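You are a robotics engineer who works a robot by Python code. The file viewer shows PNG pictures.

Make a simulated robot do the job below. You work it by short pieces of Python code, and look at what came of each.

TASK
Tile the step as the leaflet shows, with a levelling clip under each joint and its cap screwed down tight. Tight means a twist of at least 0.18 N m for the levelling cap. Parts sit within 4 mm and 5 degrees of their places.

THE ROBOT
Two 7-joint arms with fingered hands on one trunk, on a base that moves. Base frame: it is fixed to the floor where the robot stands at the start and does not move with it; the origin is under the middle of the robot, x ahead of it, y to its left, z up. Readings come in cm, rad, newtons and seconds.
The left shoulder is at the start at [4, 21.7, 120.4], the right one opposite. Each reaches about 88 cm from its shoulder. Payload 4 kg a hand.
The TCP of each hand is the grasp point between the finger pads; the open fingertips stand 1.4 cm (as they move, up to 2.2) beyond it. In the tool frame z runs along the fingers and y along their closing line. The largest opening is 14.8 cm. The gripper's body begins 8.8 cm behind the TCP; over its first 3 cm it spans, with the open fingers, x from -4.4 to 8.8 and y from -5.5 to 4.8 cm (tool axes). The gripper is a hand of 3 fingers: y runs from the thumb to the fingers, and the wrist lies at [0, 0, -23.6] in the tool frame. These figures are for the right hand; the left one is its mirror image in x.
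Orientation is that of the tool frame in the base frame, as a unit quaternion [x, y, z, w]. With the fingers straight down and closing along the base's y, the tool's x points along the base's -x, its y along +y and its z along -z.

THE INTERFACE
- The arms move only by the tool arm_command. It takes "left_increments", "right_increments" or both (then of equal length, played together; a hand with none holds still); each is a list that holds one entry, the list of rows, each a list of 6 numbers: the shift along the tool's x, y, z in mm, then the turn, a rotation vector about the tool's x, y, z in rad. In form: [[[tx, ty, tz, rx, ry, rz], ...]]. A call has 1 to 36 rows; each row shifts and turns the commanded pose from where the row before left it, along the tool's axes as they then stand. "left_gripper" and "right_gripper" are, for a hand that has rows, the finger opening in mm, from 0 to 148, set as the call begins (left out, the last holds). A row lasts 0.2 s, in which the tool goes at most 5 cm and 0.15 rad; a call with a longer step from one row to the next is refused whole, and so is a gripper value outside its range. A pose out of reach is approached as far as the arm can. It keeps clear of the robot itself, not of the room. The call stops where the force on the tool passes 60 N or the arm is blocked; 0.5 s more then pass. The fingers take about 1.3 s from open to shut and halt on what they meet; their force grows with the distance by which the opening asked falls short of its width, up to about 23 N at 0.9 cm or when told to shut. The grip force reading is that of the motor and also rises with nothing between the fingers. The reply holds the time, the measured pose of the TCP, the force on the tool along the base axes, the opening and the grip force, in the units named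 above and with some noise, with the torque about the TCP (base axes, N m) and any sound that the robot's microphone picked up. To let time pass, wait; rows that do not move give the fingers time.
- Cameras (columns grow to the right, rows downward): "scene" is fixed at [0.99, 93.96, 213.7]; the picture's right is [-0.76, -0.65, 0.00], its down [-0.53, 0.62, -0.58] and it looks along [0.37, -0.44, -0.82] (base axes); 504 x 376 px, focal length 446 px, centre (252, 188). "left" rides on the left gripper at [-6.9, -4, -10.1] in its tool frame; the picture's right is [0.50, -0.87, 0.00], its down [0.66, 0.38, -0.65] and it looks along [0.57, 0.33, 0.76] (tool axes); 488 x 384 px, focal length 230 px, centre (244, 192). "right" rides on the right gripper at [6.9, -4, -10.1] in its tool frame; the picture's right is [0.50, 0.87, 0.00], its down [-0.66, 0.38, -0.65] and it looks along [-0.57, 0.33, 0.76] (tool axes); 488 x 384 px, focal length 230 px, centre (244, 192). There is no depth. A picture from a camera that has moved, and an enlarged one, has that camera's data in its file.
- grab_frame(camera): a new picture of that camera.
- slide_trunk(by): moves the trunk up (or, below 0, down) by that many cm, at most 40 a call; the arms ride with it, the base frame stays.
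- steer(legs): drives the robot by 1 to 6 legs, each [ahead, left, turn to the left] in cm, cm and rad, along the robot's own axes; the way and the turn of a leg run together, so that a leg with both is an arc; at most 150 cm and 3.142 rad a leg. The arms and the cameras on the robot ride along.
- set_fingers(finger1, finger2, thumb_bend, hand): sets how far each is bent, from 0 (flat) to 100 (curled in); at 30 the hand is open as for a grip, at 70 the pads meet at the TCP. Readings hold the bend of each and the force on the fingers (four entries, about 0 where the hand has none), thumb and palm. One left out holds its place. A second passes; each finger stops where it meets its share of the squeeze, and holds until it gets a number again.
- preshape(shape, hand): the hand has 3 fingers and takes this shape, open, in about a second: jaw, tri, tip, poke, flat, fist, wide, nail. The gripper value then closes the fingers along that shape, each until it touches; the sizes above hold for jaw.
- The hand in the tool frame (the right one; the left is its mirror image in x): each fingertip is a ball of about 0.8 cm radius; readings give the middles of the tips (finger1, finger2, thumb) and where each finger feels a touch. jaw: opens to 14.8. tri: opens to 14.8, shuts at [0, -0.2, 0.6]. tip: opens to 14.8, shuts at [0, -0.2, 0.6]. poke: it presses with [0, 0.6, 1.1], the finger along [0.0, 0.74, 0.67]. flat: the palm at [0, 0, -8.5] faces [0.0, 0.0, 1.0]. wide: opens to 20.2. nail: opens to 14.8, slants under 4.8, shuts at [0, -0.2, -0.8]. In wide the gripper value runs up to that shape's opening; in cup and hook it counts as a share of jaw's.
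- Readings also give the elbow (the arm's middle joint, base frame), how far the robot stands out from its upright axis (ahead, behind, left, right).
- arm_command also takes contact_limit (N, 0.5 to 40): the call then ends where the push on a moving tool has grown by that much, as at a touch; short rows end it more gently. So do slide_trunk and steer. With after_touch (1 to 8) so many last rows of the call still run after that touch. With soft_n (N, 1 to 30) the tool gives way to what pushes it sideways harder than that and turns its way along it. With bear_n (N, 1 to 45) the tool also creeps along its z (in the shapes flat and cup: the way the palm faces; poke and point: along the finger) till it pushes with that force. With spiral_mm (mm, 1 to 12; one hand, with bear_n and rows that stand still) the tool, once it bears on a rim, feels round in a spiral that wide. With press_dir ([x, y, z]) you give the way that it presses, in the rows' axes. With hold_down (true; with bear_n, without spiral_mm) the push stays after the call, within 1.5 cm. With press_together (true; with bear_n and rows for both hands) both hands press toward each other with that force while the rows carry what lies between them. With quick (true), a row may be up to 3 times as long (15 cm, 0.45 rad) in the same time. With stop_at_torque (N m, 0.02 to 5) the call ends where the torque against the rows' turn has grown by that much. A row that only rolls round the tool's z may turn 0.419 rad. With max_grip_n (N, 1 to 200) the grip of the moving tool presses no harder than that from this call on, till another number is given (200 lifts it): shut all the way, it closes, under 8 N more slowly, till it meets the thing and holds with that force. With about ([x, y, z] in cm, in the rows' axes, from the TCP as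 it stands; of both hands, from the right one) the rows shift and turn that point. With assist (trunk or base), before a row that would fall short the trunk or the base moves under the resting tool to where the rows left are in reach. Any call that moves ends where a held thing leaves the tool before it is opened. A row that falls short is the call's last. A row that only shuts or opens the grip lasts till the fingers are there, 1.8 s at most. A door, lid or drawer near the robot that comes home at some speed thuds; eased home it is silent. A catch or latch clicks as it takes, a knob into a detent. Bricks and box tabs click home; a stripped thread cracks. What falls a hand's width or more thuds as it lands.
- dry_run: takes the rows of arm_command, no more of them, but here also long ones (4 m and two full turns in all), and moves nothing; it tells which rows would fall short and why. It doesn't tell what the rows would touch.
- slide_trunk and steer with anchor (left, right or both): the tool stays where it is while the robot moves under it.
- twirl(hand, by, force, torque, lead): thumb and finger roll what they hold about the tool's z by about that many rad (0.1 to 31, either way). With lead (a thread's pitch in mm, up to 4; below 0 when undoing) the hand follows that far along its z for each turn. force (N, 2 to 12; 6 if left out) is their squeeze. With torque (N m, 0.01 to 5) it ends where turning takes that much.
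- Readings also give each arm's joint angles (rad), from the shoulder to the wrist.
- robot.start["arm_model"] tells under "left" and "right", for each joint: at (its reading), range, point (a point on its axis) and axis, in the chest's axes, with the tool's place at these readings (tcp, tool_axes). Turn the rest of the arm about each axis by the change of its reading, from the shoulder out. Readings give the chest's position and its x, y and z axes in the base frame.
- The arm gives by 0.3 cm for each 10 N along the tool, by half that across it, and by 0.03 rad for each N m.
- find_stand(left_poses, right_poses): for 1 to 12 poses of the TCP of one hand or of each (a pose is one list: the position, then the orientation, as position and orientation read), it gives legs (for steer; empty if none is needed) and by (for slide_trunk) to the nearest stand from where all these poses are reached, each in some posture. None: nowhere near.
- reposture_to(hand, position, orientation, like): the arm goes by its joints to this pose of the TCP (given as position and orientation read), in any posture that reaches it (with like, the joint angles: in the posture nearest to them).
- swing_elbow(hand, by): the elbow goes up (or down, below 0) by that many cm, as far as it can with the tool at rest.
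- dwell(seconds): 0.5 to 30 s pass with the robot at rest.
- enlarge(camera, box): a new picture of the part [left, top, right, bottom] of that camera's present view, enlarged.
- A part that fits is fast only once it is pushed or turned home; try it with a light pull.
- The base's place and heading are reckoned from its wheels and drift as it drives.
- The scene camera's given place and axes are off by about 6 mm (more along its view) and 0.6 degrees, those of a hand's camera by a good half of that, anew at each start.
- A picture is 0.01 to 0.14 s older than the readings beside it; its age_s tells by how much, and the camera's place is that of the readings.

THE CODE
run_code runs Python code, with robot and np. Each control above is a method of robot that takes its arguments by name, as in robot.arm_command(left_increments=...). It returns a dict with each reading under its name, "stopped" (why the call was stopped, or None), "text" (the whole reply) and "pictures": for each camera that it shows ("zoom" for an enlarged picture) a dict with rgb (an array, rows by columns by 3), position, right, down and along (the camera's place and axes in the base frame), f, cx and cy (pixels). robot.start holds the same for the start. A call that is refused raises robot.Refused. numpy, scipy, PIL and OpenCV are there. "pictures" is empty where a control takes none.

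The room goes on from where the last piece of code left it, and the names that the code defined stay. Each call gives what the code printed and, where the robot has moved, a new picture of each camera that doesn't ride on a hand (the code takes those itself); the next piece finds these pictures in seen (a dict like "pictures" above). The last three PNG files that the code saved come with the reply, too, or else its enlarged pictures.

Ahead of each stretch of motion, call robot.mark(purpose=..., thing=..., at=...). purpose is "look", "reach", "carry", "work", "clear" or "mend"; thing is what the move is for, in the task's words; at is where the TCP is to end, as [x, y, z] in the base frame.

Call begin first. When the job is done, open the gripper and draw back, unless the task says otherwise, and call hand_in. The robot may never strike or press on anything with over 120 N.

Request:
begin()

```text
The code runs in /workdir/runs/start0.
t: 0.0
left_position: [32.8, 31.18, 114.5]
left_orientation: [-0.001, 1.0, 0.0, 0.0]
left_wrist_force: [1.0, -0.2, -0.1]
left_moment: [0.02, -0.02, -0.03]
left_finger_gap: 14.76
left_grip_force: 0.0
left_shape: jaw
left_bend: [30.0, 30.0, 30.0]
left_finger forces: [0.0, 0.0, 0.0, 0.0, 0.0, 0.0]
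left_fingertips: [[-7.09, 4.08, 0.62], [7.08, 4.06, 0.6], [0.05, -8.19, 0.55]]
left_joint angles: [-0.244, 2.222, 0.518, 2.218, -1.426, 1.614, -1.223]
left_elbow: [11.99, 49.81, 142.39]
right_position: [38.34, 1.62, 109.84]
right_orientation: [0.002, 1.0, 0.0, 0.0]
right_wrist_force: [0.3, 0.0, -0.8]
right_moment: [0.03, 0.0, 0.0]
right_finger_gap: 14.8
right_grip_force: 0.1
right_shape: jaw
right_bend: [30.0, 30.0, 30.0]
right_finger forces: [0.0, 0.0, 0.1, 0.1, 0.0, 0.1]
right_fingertips: [[7.15, 4.13, 0.62], [-7.01, 4.12, 0.56], [-0.03, -8.2, 0.64]]
right_joint angles: [1.728, 0.188, -1.319, 1.887, -2.129, 2.236, 2.519]
right_elbow: [39.88, -25.78, 127.06]
trunk travel left (down, up): [-37.5, 13.1]
robot x, y, heading: [0.04, -0.17, 0.001]
stands out: [47.1, 27.6, 57.9, 31.8]
chest position: [0.2, 0.06, 120.26]
chest axes: [[1.0, 0.0, -0.0018], [0.0, 1.0, -0.0007], [0.0018, 0.0007, 1.0]]
at 0 s; pictures: scene
```

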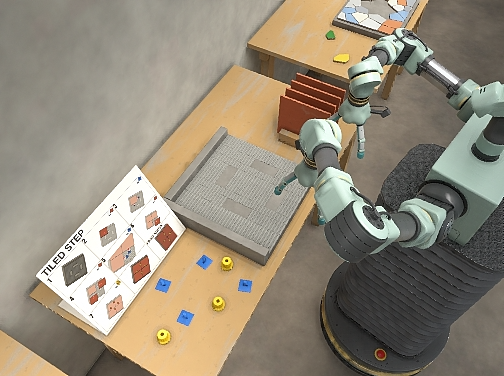

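```python
from PIL import Image
import os
print(os.getcwd())
print(robot.start.keys())
def save(p,name,scale=1):
    im=Image.fromarray(np.asarray(p['rgb']).astype(np.uint8))
    if scale!=1: im=im.resize((int(im.width*scale),int(im.height*scale)),Image.LANCZOS)
    im.save(name)
r=robot.enlarge(camera='scene',box=[30,160,195,340]); z=r['pictures']['zoom']; print(z['rgb'].shape,{k:v for k,v in z.items() if k!='rgb'}); save(z,'a.png',1.5)
r=robot.enlarge(camera='scene',box=[140,240,270,355]); z=r['pictures']['zoom']; save(z,'b.png',1.5)
r=robot.enlarge(camera='scene',box=[150,60,380,280]); z=r['pictures']['zoom']; save(z,'c.png',1.5)
```

```text
/workdir/runs/start0
dict_keys(['stopped', 'text', 't', 'left_position', 'left_orientation', 'left_wrist_force', 'left_moment', 'left_finger_gap', 'left_grip_force', 'left_shape', 'left_bend', 'left_finger forces', 'left_fingertips', 'left_joint angles', 'left_elbow', 'right_position', 'right_orientation', 'right_wrist_force', 'right_moment', 'right_finger_gap', 'right_grip_force', 'right_shape', 'right_bend', 'right_finger forces', 'right_fingertips', 'right_joint angles', 'right_elbow', 'trunk travel left (down, up)', 'robot x, y, heading', 'stands out', 'chest position', 'chest axes', 'pictures', 'arm_model'])
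(376, 504, 3) {'position': array([  0.99,  93.96, 213.7 ]), 'right': array([-0.764 , -0.6452,  0.    ]), 'down': array([-0.5275,  0.6246, -0.5759]), 'along': array([ 0.3716, -0.44  , -0.8175]), 'f': 930.9, 'cx': 526.4, 'cy': 58.5, 'age_s': 0.074}
at 0 s; pictures: a.png, b.png, c.png
```

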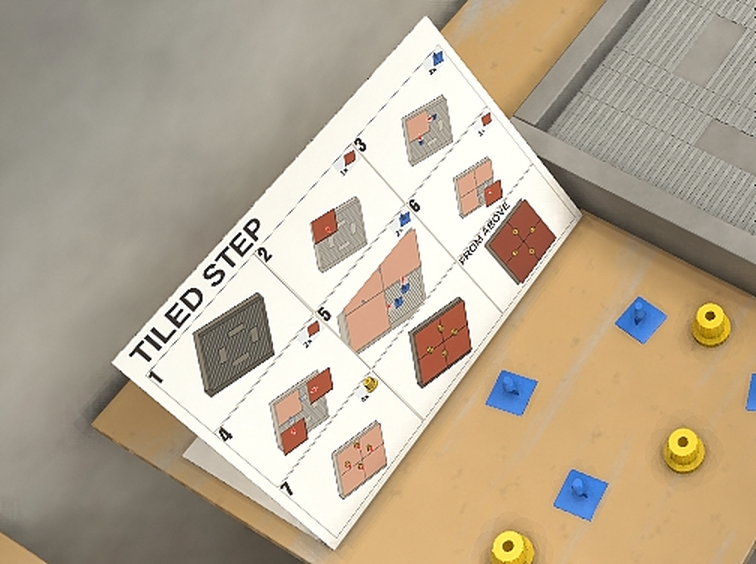

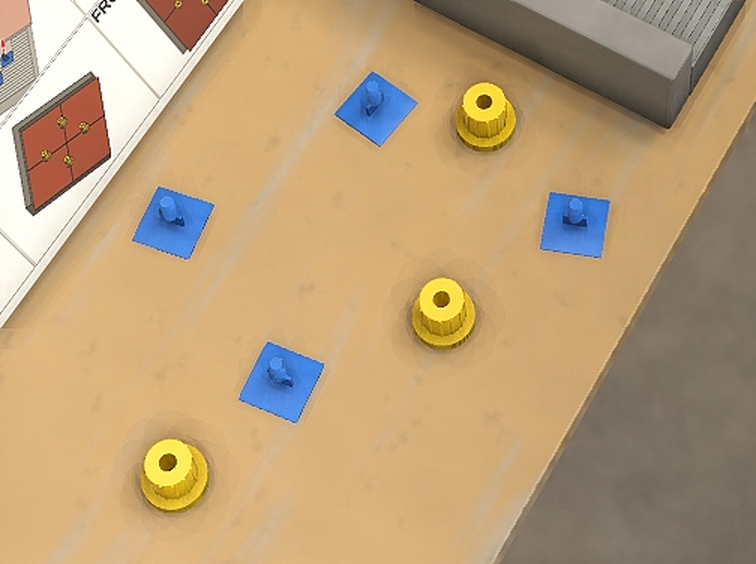

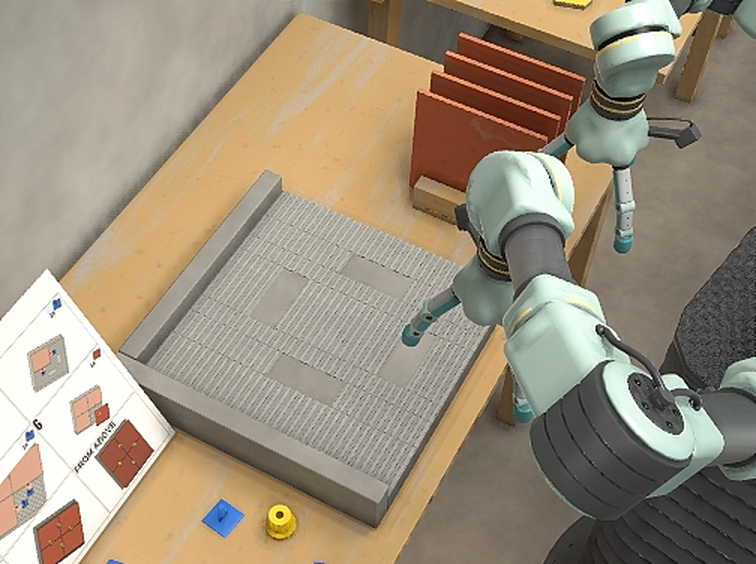

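```python
import cv2
def mosaic(cam,box,S=6,W=504,H=376):
    # returns a mosaic image at scale S of the box
    l,t,r_,b=box
    out=np.zeros((int((b-t)*S),int((r_-l)*S),3),np.uint8)
    tw,th=W/S,H/S
    base=robot.grab_frame(camera=cam)['pictures'][cam]
    y=t
    while y<b:
        x=l
        while x<r_:
            xx=min(x,W-tw); yy=min(y,H-th)
            z=robot.enlarge(camera=cam,box=[xx,yy,xx+tw,yy+th])['pictures']['zoom']
            k=z['f']/base['f']
            # zoom px u' = (u-cx)*k+cx'
            # mosaic px m=(u-l)*S
            a=S/k
            M=np.array([[a,0,(base['cx']-l)*S-a*z['cx']],[0,a,(base['cy']-t)*S-a*z['cy']]])
            w=cv2.warpAffine(np.asarray(z['rgb']).astype(np.uint8),M,(out.shape[1],out.shape[0]),flags=cv2.INTER_LINEAR)
            m=cv2.warpAffine(np.ones(z['rgb'].shape[:2],np.float32),M,(out.shape[1],out.shape[0]),flags=cv2.INTER_LINEAR)>0.999
            out[m]=w[m]
            x+=tw-2
        y+=th-2
    cam_=dict(base); cam_['rgb']=out; cam_['f']=base['f']*S; cam_['cx']=(base['cx']-l)*S; cam_['cy']=(base['cy']-t)*S
    return cam_
M0=mosaic('scene',[20,50,400,376])
print(M0['rgb'].shape)
Image.fromarray(M0['rgb']).save('M0.png')
def m(u,v): return [(u-20)*6,(v-50)*6]
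# leaflet corners from a.png (scale: f 930.9/446*1.5)
k=930.9/446*1.5
def fa(x,y): return [((x/1.5-526.4)/930.9*446+252-20)*6,((y/1.5-58.5)/930.9*446+188-50)*6]
src=np.float32([fa(112,361),fa(428,16),fa(583,213),fa(334,549)])
dst=np.float32([[0,0],[1500,0],[1500,1100],[0,1100]])
Hm=cv2.getPerspectiveTransform(src,dst)
leaf=cv2.warpPerspective(M0['rgb'],Hm,(1500,1100),flags=cv2.INTER_CUBIC)
Image.fromarray(leaf).save('leaf.png')
```

```text
(1956, 2280, 3)
at 0 s; pictures: leaf.png
```

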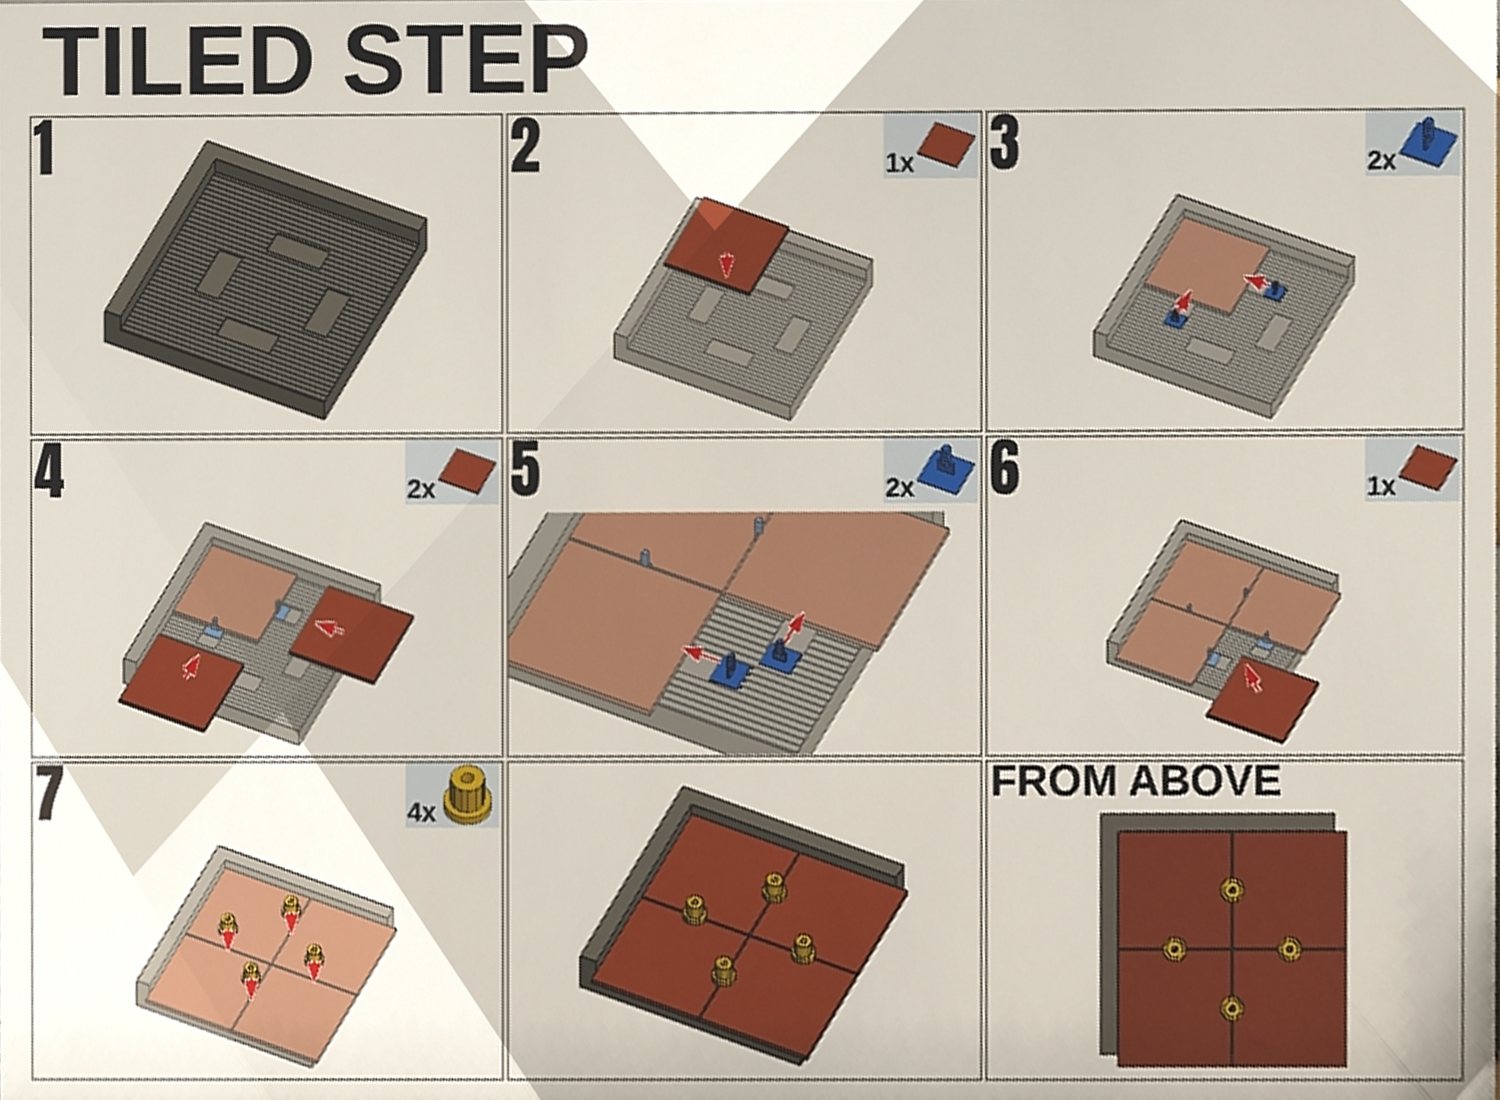

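```python
def panel(x0,y0,x1,y1,s=3):
    T=np.array([[s,0,-x0*s],[0,s,-y0*s],[0,0,1]])@Hm
    return cv2.warpPerspective(M0['rgb'],T,(int((x1-x0)*s),int((y1-y0)*s)),flags=cv2.INTER_CUBIC)
Image.fromarray(panel(505,110,1465,760,1.7)).save('a.png')
L0=robot.grab_frame(camera='left')['pictures']['left']; R0=robot.grab_frame(camera='right')['pictures']['right']
save(L0,'b.png',2); save(R0,'c.png',2)
for p in (L0,R0): print({k:v for k,v in p.items() if k!='rgb'})
print(robot.start['arm_model'])
```

```text
{'position': array([ 39.8 ,  27.33, 124.51]), 'right': array([-0.5008, -0.8656,  0.0013]), 'down': array([-0.6537,  0.3792,  0.6548]), 'along': array([-0.5672,  0.3271, -0.7558]), 'f': 230.5, 'cx': 244.0, 'cy': 192.0, 'age_s': 0.05}
{'position': array([ 31.29,  -2.4 , 119.97]), 'right': array([-4.977e-01,  8.673e-01,  6.000e-04]), 'down': array([0.6575, 0.3769, 0.6524]), 'along': array([ 0.5655,  0.3251, -0.758 ]), 'f': 230.5, 'cx': 244.0, 'cy': 192.0, 'age_s': 0.031}
{'left': {'at': [-0.24347, 2.22163, 0.51836, 2.21919, -1.42524, 1.61443, -1.22313], 'range': [[-1.15192, 2.96706], [-0.40143, 2.56563], [-2.56563, 2.56563], [0.03491, 2.51327], [-2.86234, 2.86234], [-2.86234, 2.86234], [-3.00197, 3.00197]], 'point': [[3.78, 14.55, 0.05], [3.78, 21.57, 0.05], [5.37, 30.28, 6.5], [11.9, 49.71, 22.08], [19.81, 44.67, 21.89], [32.28, 31.08, 17.8], [32.29, 31.08, 12.3]], 'axis': [[0.0, -1.0, -0.0007], [0.9709, 0.0002, -0.2393], [-0.145, -0.7952, -0.5888], [0.3157, 0.5268, -0.7892], [-0.6599, 0.7195, 0.2163], [0.2938, 0.8138, 0.5015], [-0.0026, -0.0007, 1.0]], 'slides': [False, False, False, False, False, False, False], 'tcp': [32.34, 31.1, -5.77], 'tool_axes': [[-1.0, -0.0001, -0.0026], [-0.0001, 1.0, 0.0007], [0.0026, 0.0007, -1.0]]}, 'right': {'at': [1.72857, 0.18832, -1.31877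, 1.88653, -2.12913, 2.23507, 2.51903], 'range': [[-1.15192, 2.96706], [-0.40143, 2.56563], [-2.56563, 2.56563], [0.03491, 2.51327], [-2.86234, 2.86234], [-2.86234, 2.86234], [-3.00197, 3.00197]], 'point': [[3.78, -14.73, 0.03], [3.78, -21.74, 0.02], [14.41, -23.79, 1.73], [39.62, -25.72, 6.54], [41.03, -16.82, 9.15], [37.84, 1.36, 13.18], [37.85, 1.37, 7.68]], 'axis': [[0.0, -1.0, -0.0007], [0.1588, 0.0007, -0.9873], [0.9699, -0.1872, 0.1559], [-0.1999, -0.2457, 0.9485], [-0.1687, 0.9622, 0.2137], [-0.7015, 0.5079, -0.5], [0.001, 0.0018, -1.0]], 'slides': [False, False, False, False, False, False, False], 'tcp': [37.86, 1.4, -10.39], 'tool_axes': [[-1.0, 0.0028, -0.001], [0.0028, 1.0, 0.0018], [0.001, 0.0018, -1.0]]}}
at 0 s; pictures: a.png, b.png, c.png
```

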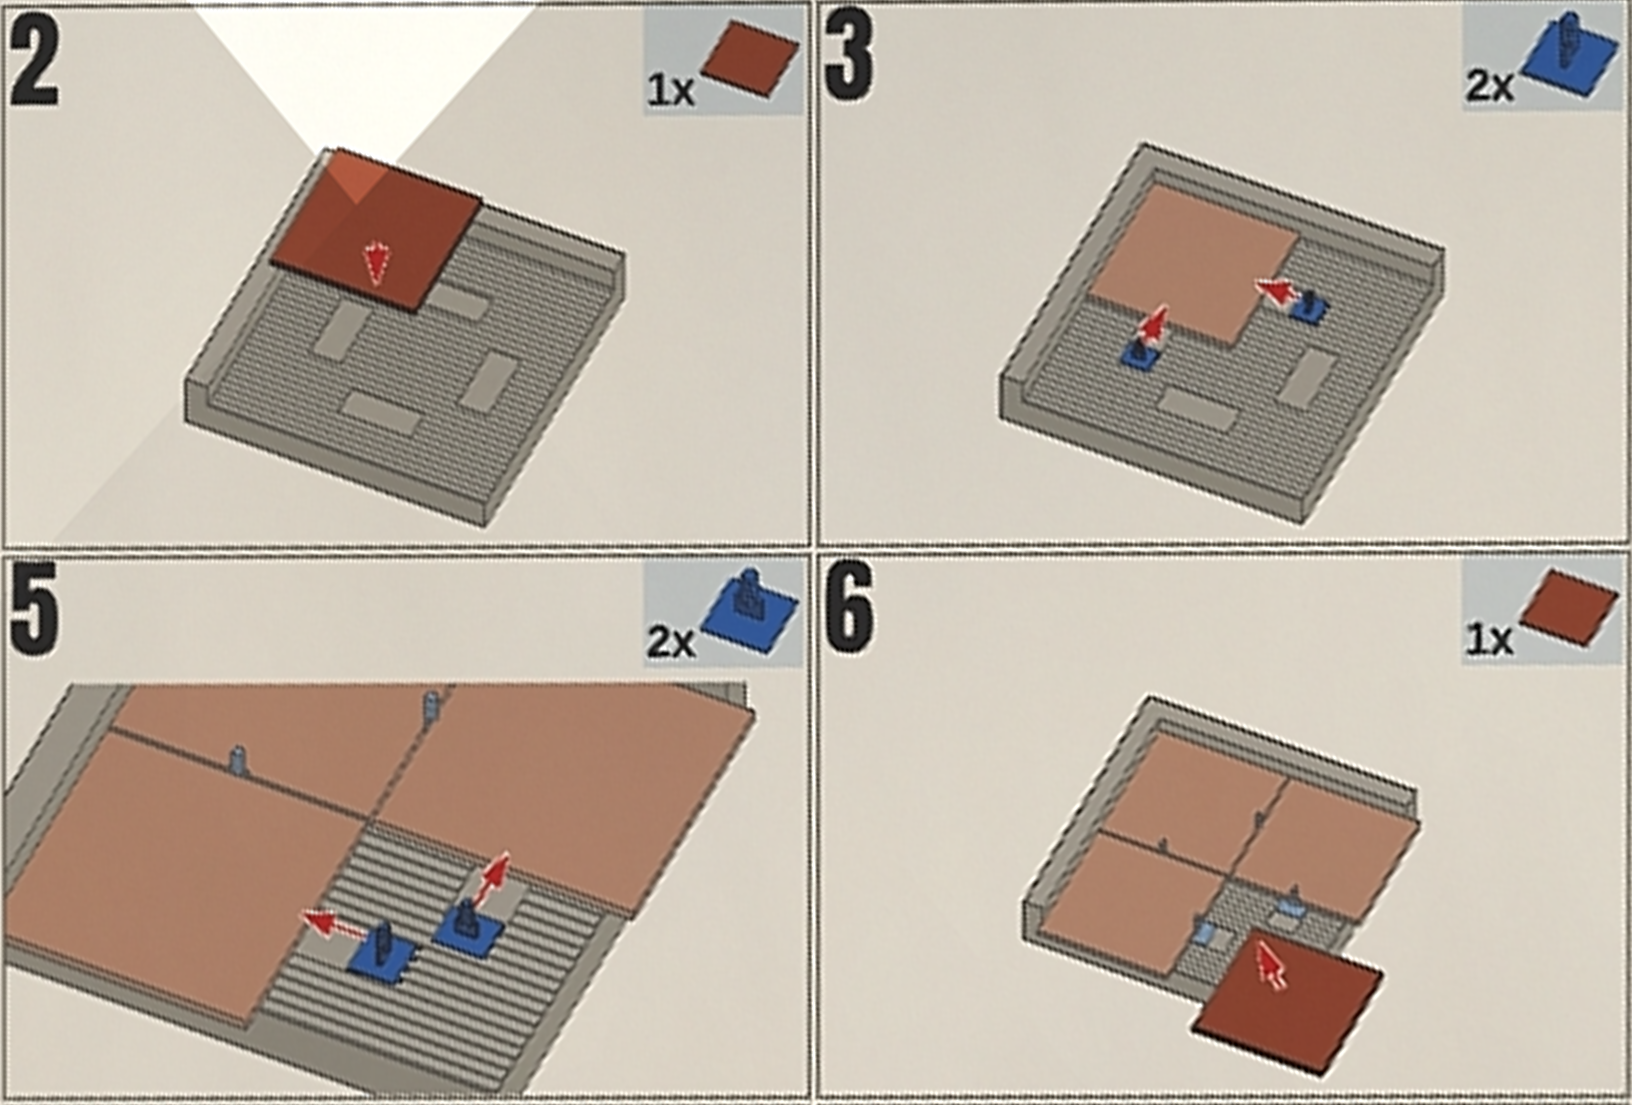

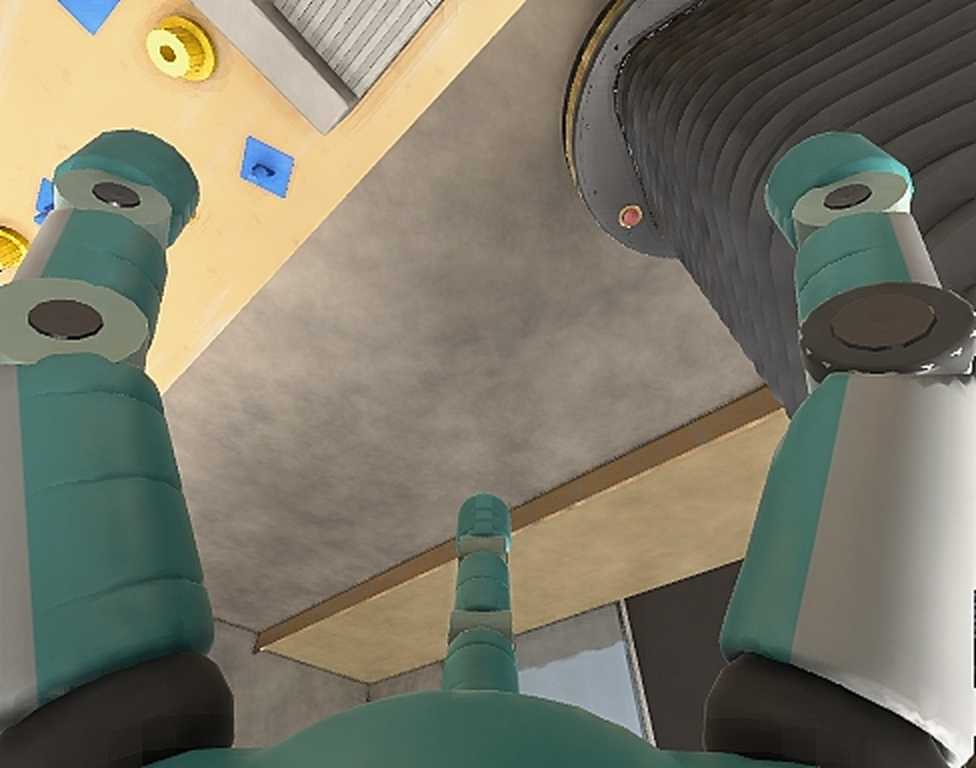

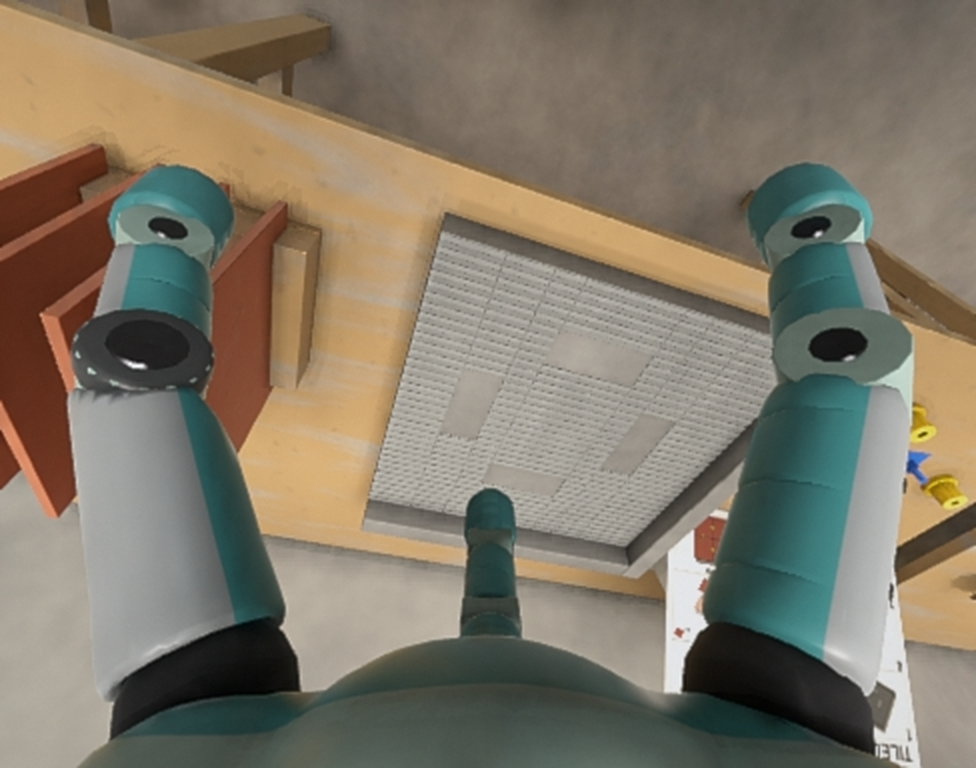

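View /workdir/runs/start0/M0.png

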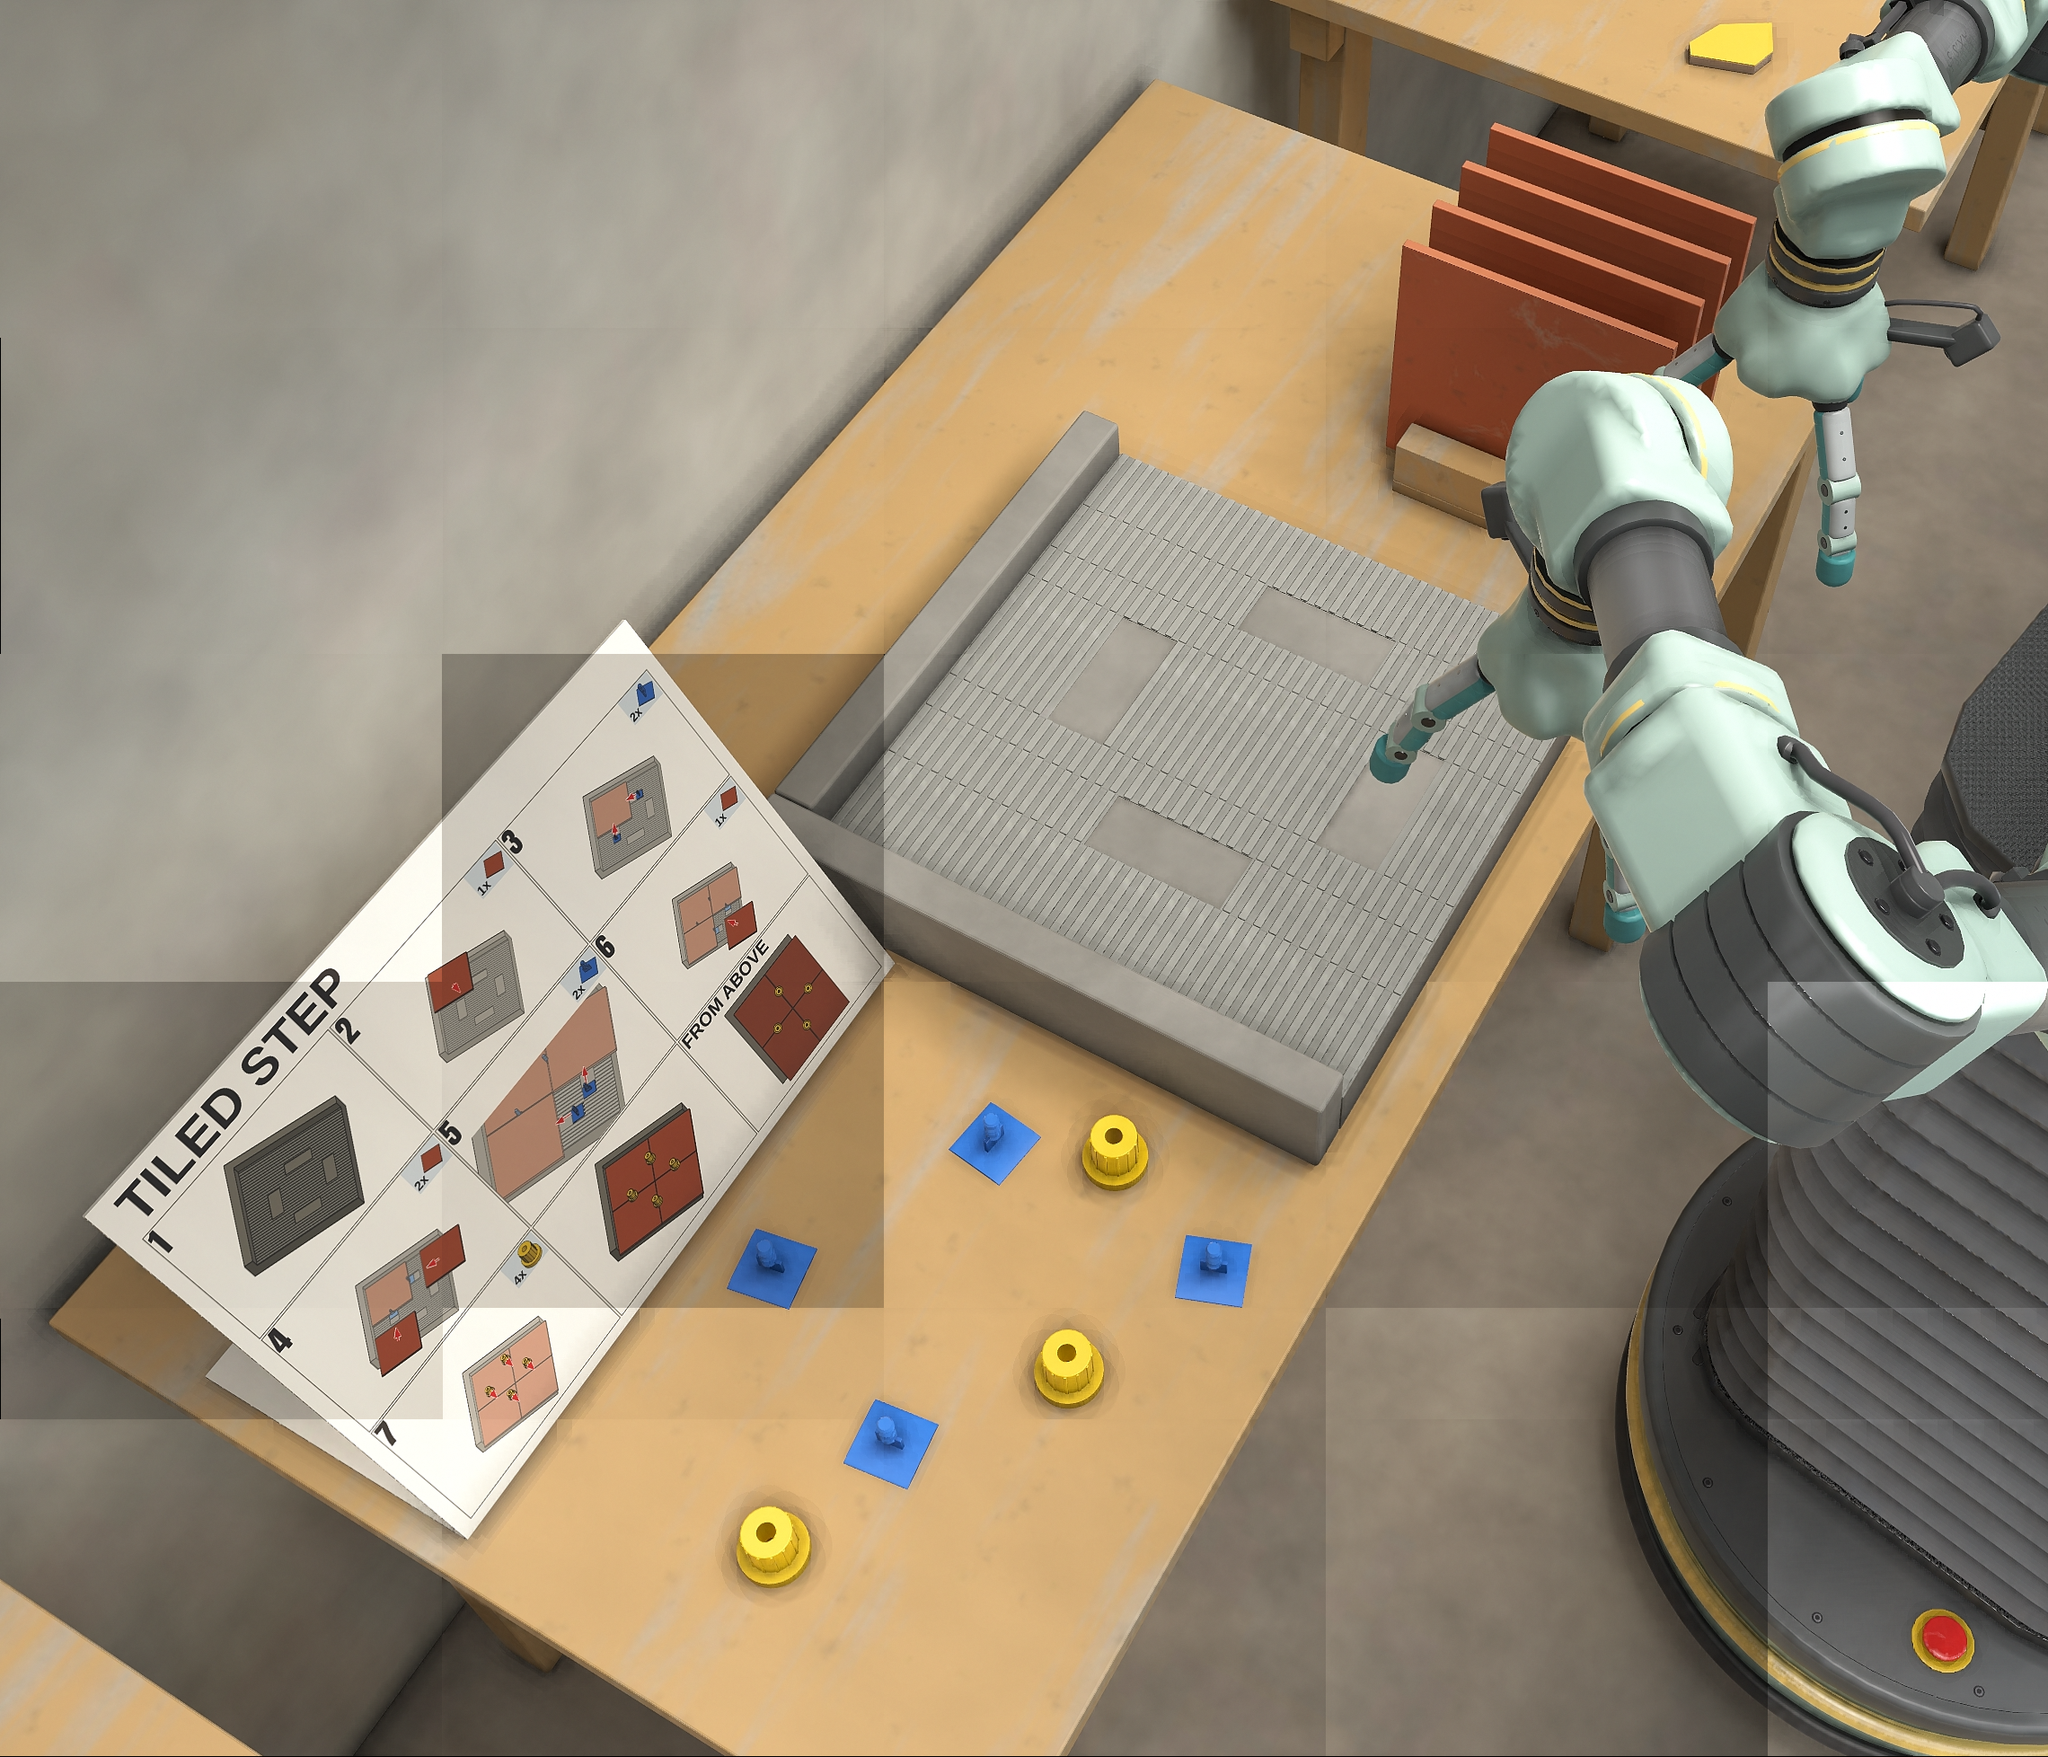

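```python
def mosaic(cam,box=None,S=6):
    base=robot.grab_frame(camera=cam)['pictures'][cam]
    H,W=base['rgb'].shape[:2]
    if box is None: box=[0,0,W,H]
    l,t,r_,b=box
    out=np.zeros((int((b-t)*S),int((r_-l)*S),3),np.uint8)
    tw,th=W/S,H/S
    y=t
    while y<b:
        x=l
        while x<r_:
            xx=max(0,min(x,W-tw)); yy=max(0,min(y,H-th))
            z=robot.enlarge(camera=cam,box=[xx,yy,xx+tw,yy+th])['pictures']['zoom']
            k=z['f']/base['f']; a=S/k
            # pixel-centre convention: continuous coords, index i covers [i,i+1]
            M=np.array([[a,0,(base['cx']-l)*S-a*z['cx']+0.5*a-0.5],[0,a,(base['cy']-t)*S-a*z['cy']+0.5*a-0.5]])
            w=cv2.warpAffine(np.asarray(z['rgb']).astype(np.uint8),M,(out.shape[1],out.shape[0]),flags=cv2.INTER_LINEAR)
            m=cv2.warpAffine(np.ones(z['rgb'].shape[:2],np.float32),M,(out.shape[1],out.shape[0]),flags=cv2.INTER_LINEAR)>0.999
            out[m]=w[m]
            if x+tw>=r_: break
            x+=tw-2
        if y+th>=b: break
        y+=th-2
    c=dict(base); c['rgb']=out; c['f']=base['f']*S; c['cx']=(base['cx']-l)*S; c['cy']=(base['cy']-t)*S
    return c
import time
t0=time.time()
MR0=mosaic('right',S=4); ML0=mosaic('left',S=4)
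print(time.time()-t0)
save(MR0,'a.png'); save(ML0,'b.png')
print(robot.dwell.__doc__)
```

```text
20.200634241104126
None
at 0 s; pictures: a.png, b.png
```

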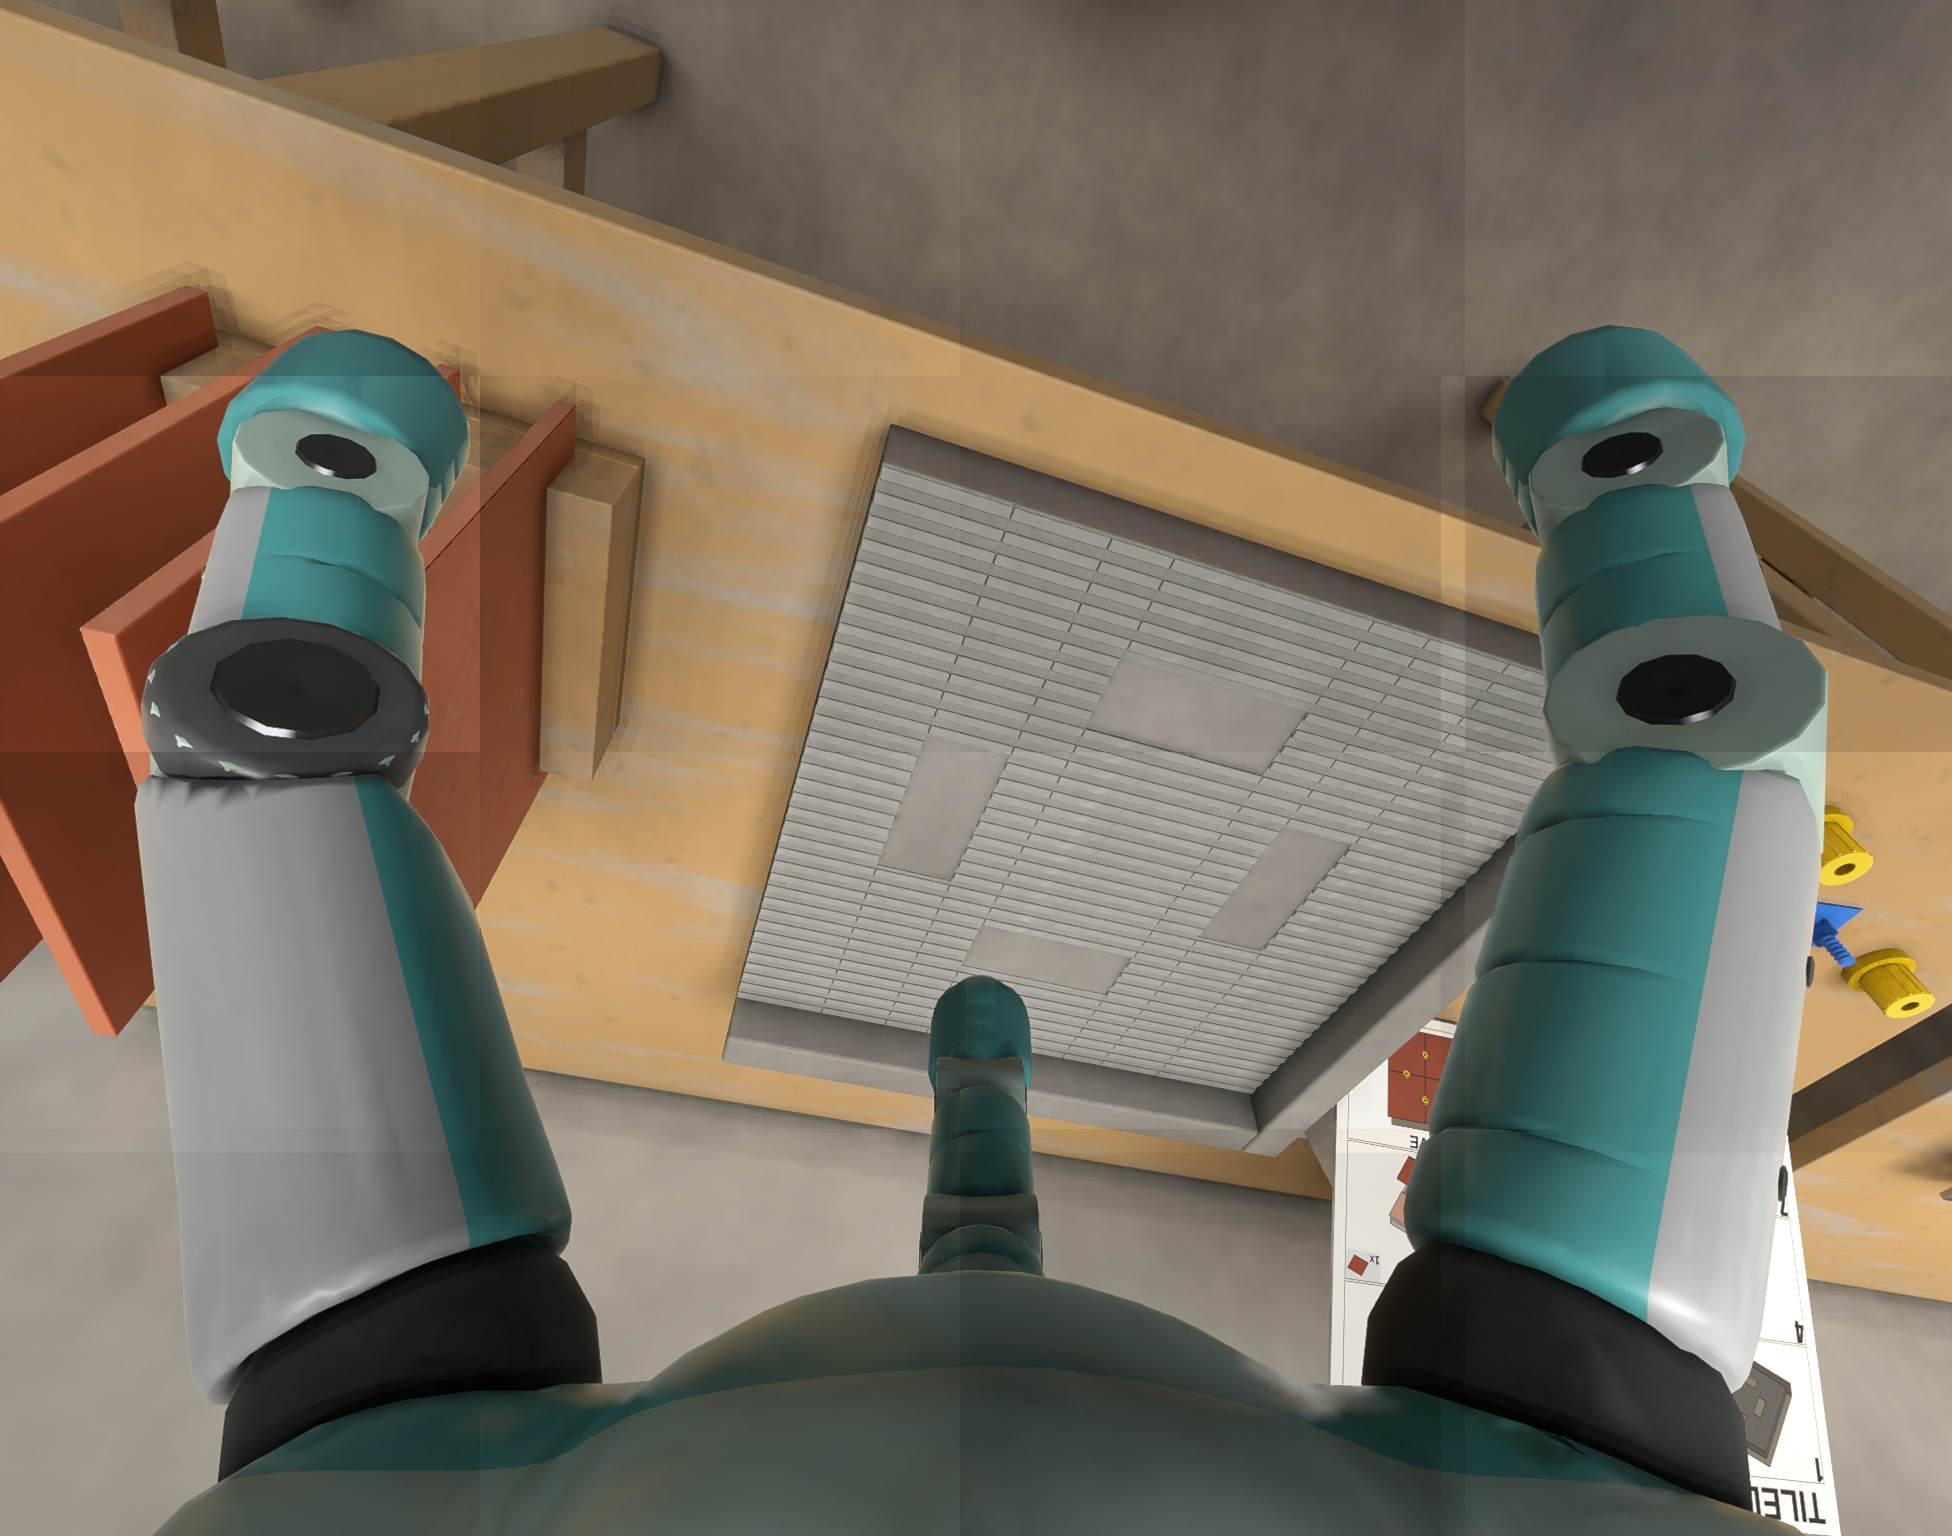

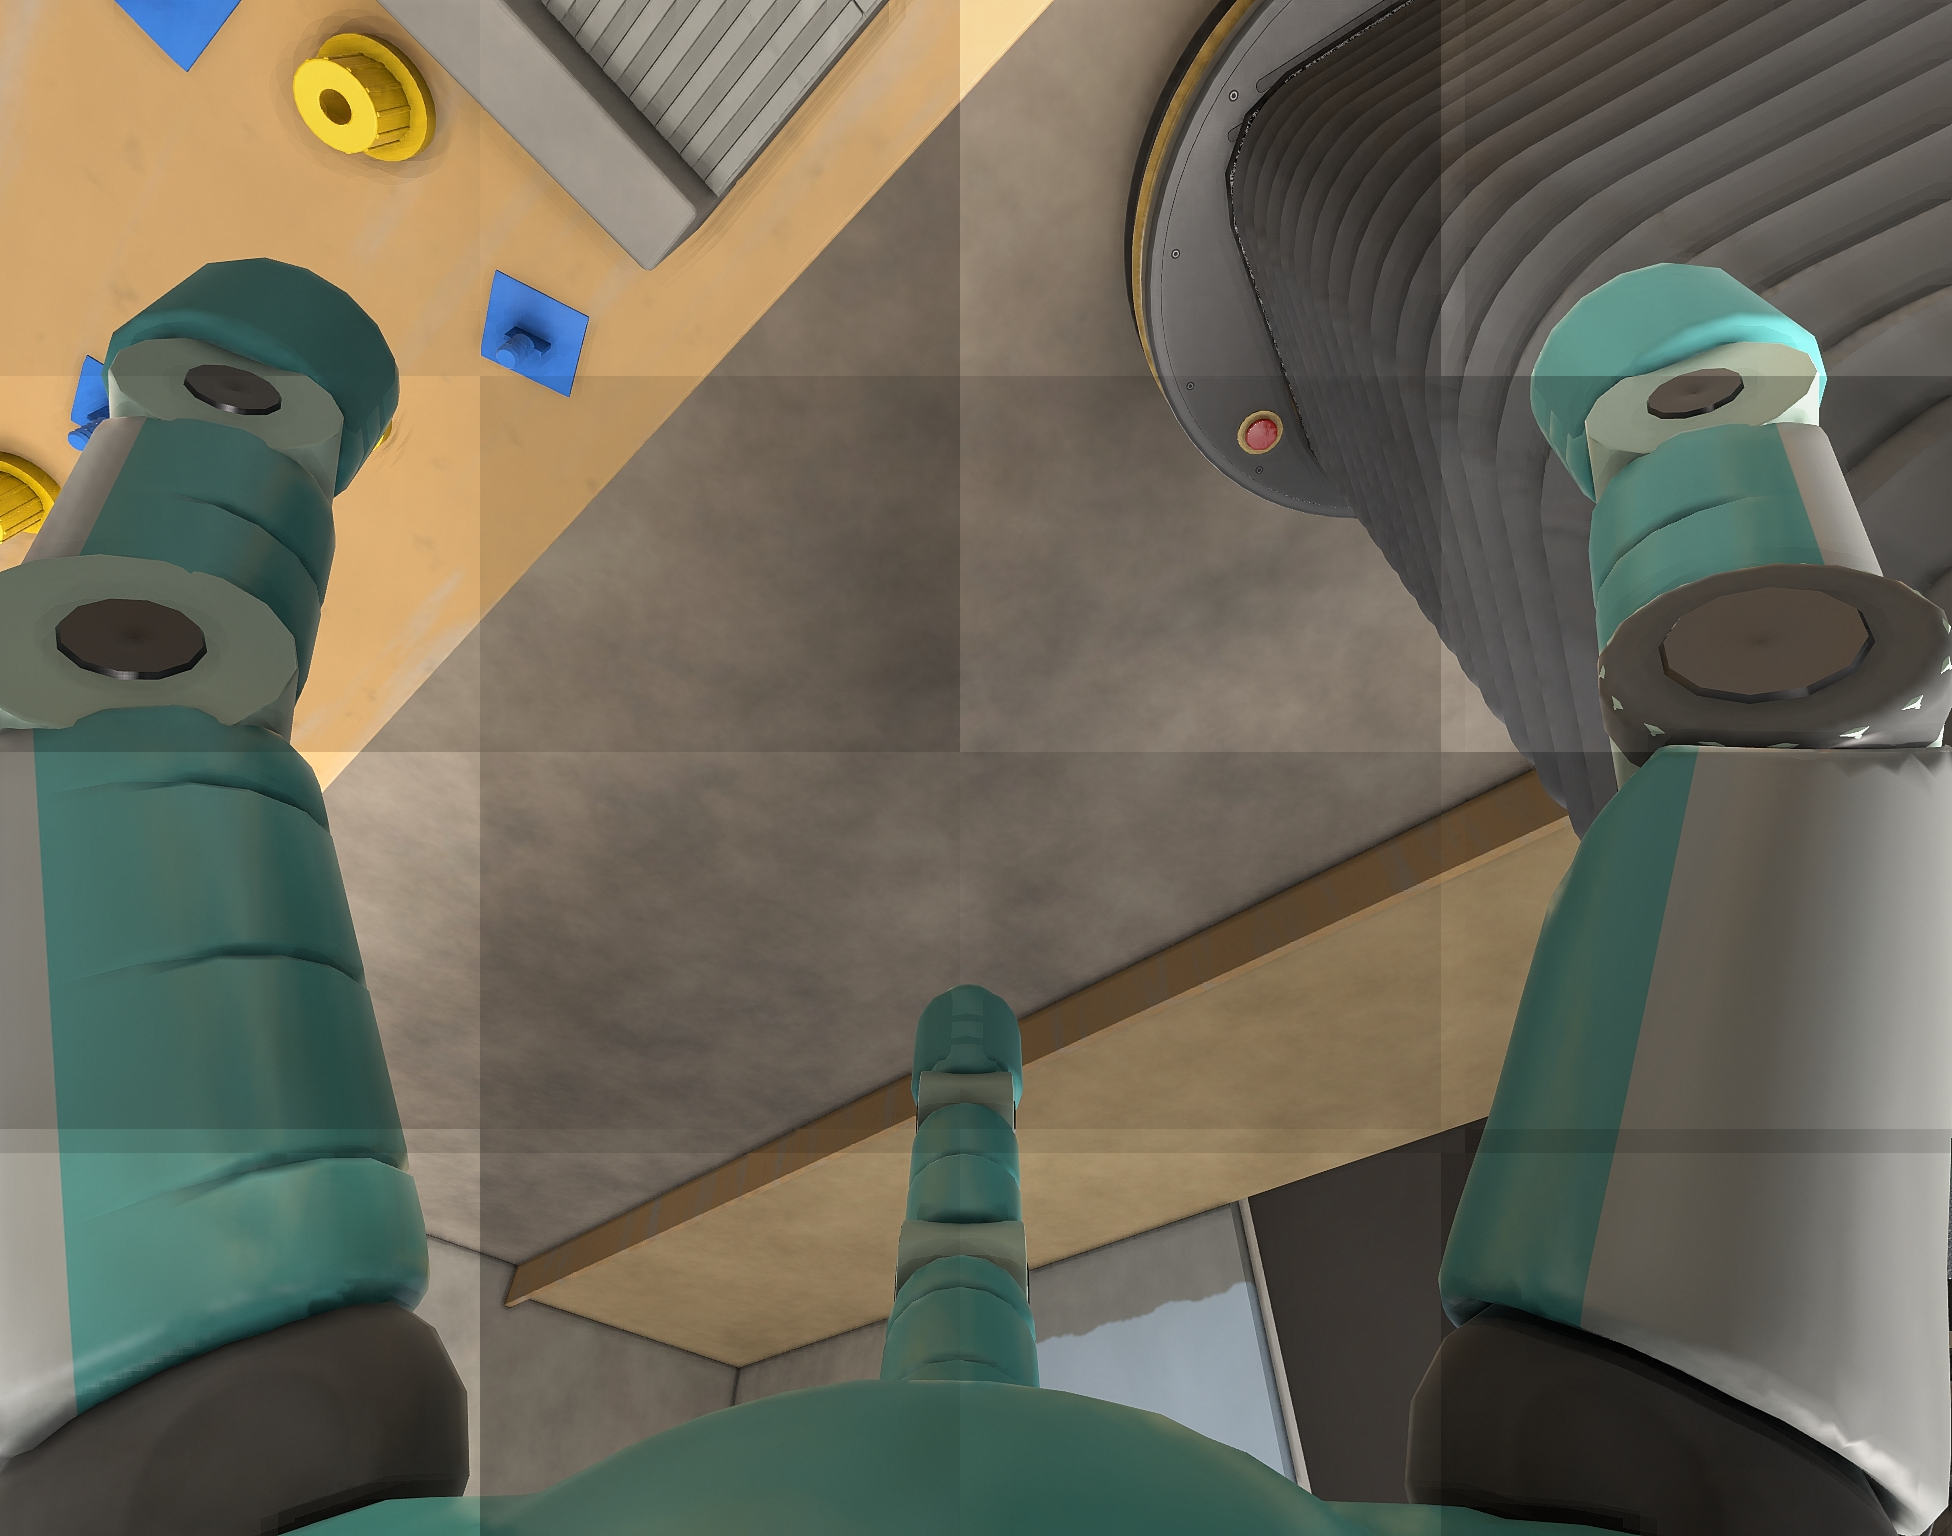

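```python
from scipy.spatial.transform import Rotation as Rot
from scipy.optimize import least_squares
np.set_printoptions(precision=3,suppress=True,linewidth=160)
def ray(c,u,v):
    d=np.array(c['along'])+np.array(c['right'])*(u-c['cx'])/c['f']+np.array(c['down'])*(v-c['cy'])/c['f']
    return np.array(c['position'],float),d/np.linalg.norm(d)
def proj(c,P):
    d=np.asarray(P,float)-np.array(c['position'])
    z=d@np.array(c['along'])
    return np.stack([c['cx']+c['f']*(d@np.array(c['right']))/z,c['cy']+c['f']*(d@np.array(c['down']))/z],-1)
def onz(c,u,v,z):
    o,d=ray(c,u,v); return o+d*(z-o[2])/d[2]
def tri(*obs):
    A=np.zeros((3,3));b=np.zeros(3)
    for c,u,v in obs:
        o,d=ray(c,u,v); Pm=np.eye(3)-np.outer(d,d); A+=Pm; b+=Pm@o
    P=np.linalg.solve(A,b)
    e=[np.linalg.norm(np.cross(P-ray(c,u,v)[0],ray(c,u,v)[1])) for c,u,v in obs]
    return P,np.array(e)
s=2280/2072
pairs={'-y rec far-out':((1283,594),(877,866)),'-y rec near-out':((1412,651),(925,735)),'-y rec far-in':((1254,635),(951,880)),
'far rec -y far':((1137,624),(962,963)),'far rec -y near':((1187,648),(982,926)),'far rec +y near':((1117,753),(1130,956)),'far rec +y far':((1064,728),(1110,993)),
'+y rec far in':((1133,806),(1199,940)),'+y near in':((1267,869),(1282,828)),'+y near out':((1236,921),(1350,843)),'+y far out':((1101,855),(1263,951)),
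'wall top end far':((1097,416),(723,1060)),'wall bot end':((1133,459),(738,997)),'rack top far':((1428,428),(541,771)),'rack top far2':((1412,452),(593,779))}
for k,(a,b) in pairs.items():
    print(k,*tri((M0,a[0]*s,a[1]*s),(MR0,*b)))
pl={'clip near c1':((1200,1250),(497,270)),'c2':((1266,1259),(589,318)),'c3':((1257,1323),(570,396)),'c4':((1189,1313),(482,355)),'cap top':((1126,1149),(336,106)),'wall corner':((1337,1124),(649,269))}
for k,(a,b) in pl.items():
    print(k,*tri((M0,a[0]*s,a[1]*s),(ML0,*b)))
print(tri((M0,1079*s,1369*s),(MR0,1844,869)),tri((M0,774*s,1550*s),(MR0,1909,1006)))
```

```text
-y rec far-out [68.363 12.328 82.722] [0.137 0.137]
-y rec near-out [58.592 10.296 82.36 ] [0.091 0.091]
-y rec far-in [67.315 16.574 82.893] [0.027 0.027]
far rec -y far [74.006 21.035 82.872] [0.077 0.077]
far rec -y near [70.108 20.322 82.83 ] [0.02 0.02]
far rec +y near [67.782 29.947 83.01 ] [0.023 0.023]
far rec +y far [71.548 30.914 83.281] [0.147 0.147]
+y rec far in [64.053 32.51  83.276] [0.01 0.01]
+y near in [54.299 30.531 83.05 ] [0.121 0.121]
+y near out [53.297 34.724 83.035] [0.126 0.126]
+y far out [62.967 36.69  83.334] [0.102 0.102]
wall top end far [87.279 10.378 85.92 ] [0.126 0.126]
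wall bot end [84.559  9.779 82.801] [0.12 0.12]
rack top far [70.204 -6.312 82.988] [0.259 0.259]
rack top far2 [69.715 -3.827 82.759] [0.198 0.198]
clip near c1 [41.908 51.229 78.278] [0.201 0.201]
c2 [38.434 49.119 78.377] [0.284 0.284]
c3 [36.285 52.524 78.41 ] [0.254 0.254]
c4 [39.739 54.666 78.455] [0.219 0.219]
cap top [48.624 50.302 81.578] [0.083 0.083]
wall corner [38.742 42.45  85.592] [0.215 0.215]
(array([40.912, 62.378, 82.522]), array([0.386, 0.386])) (array([46.461, 80.363, 82.621]), array([0.452, 0.452]))
at 0 s; pictures: none, as the robot has not moved
```

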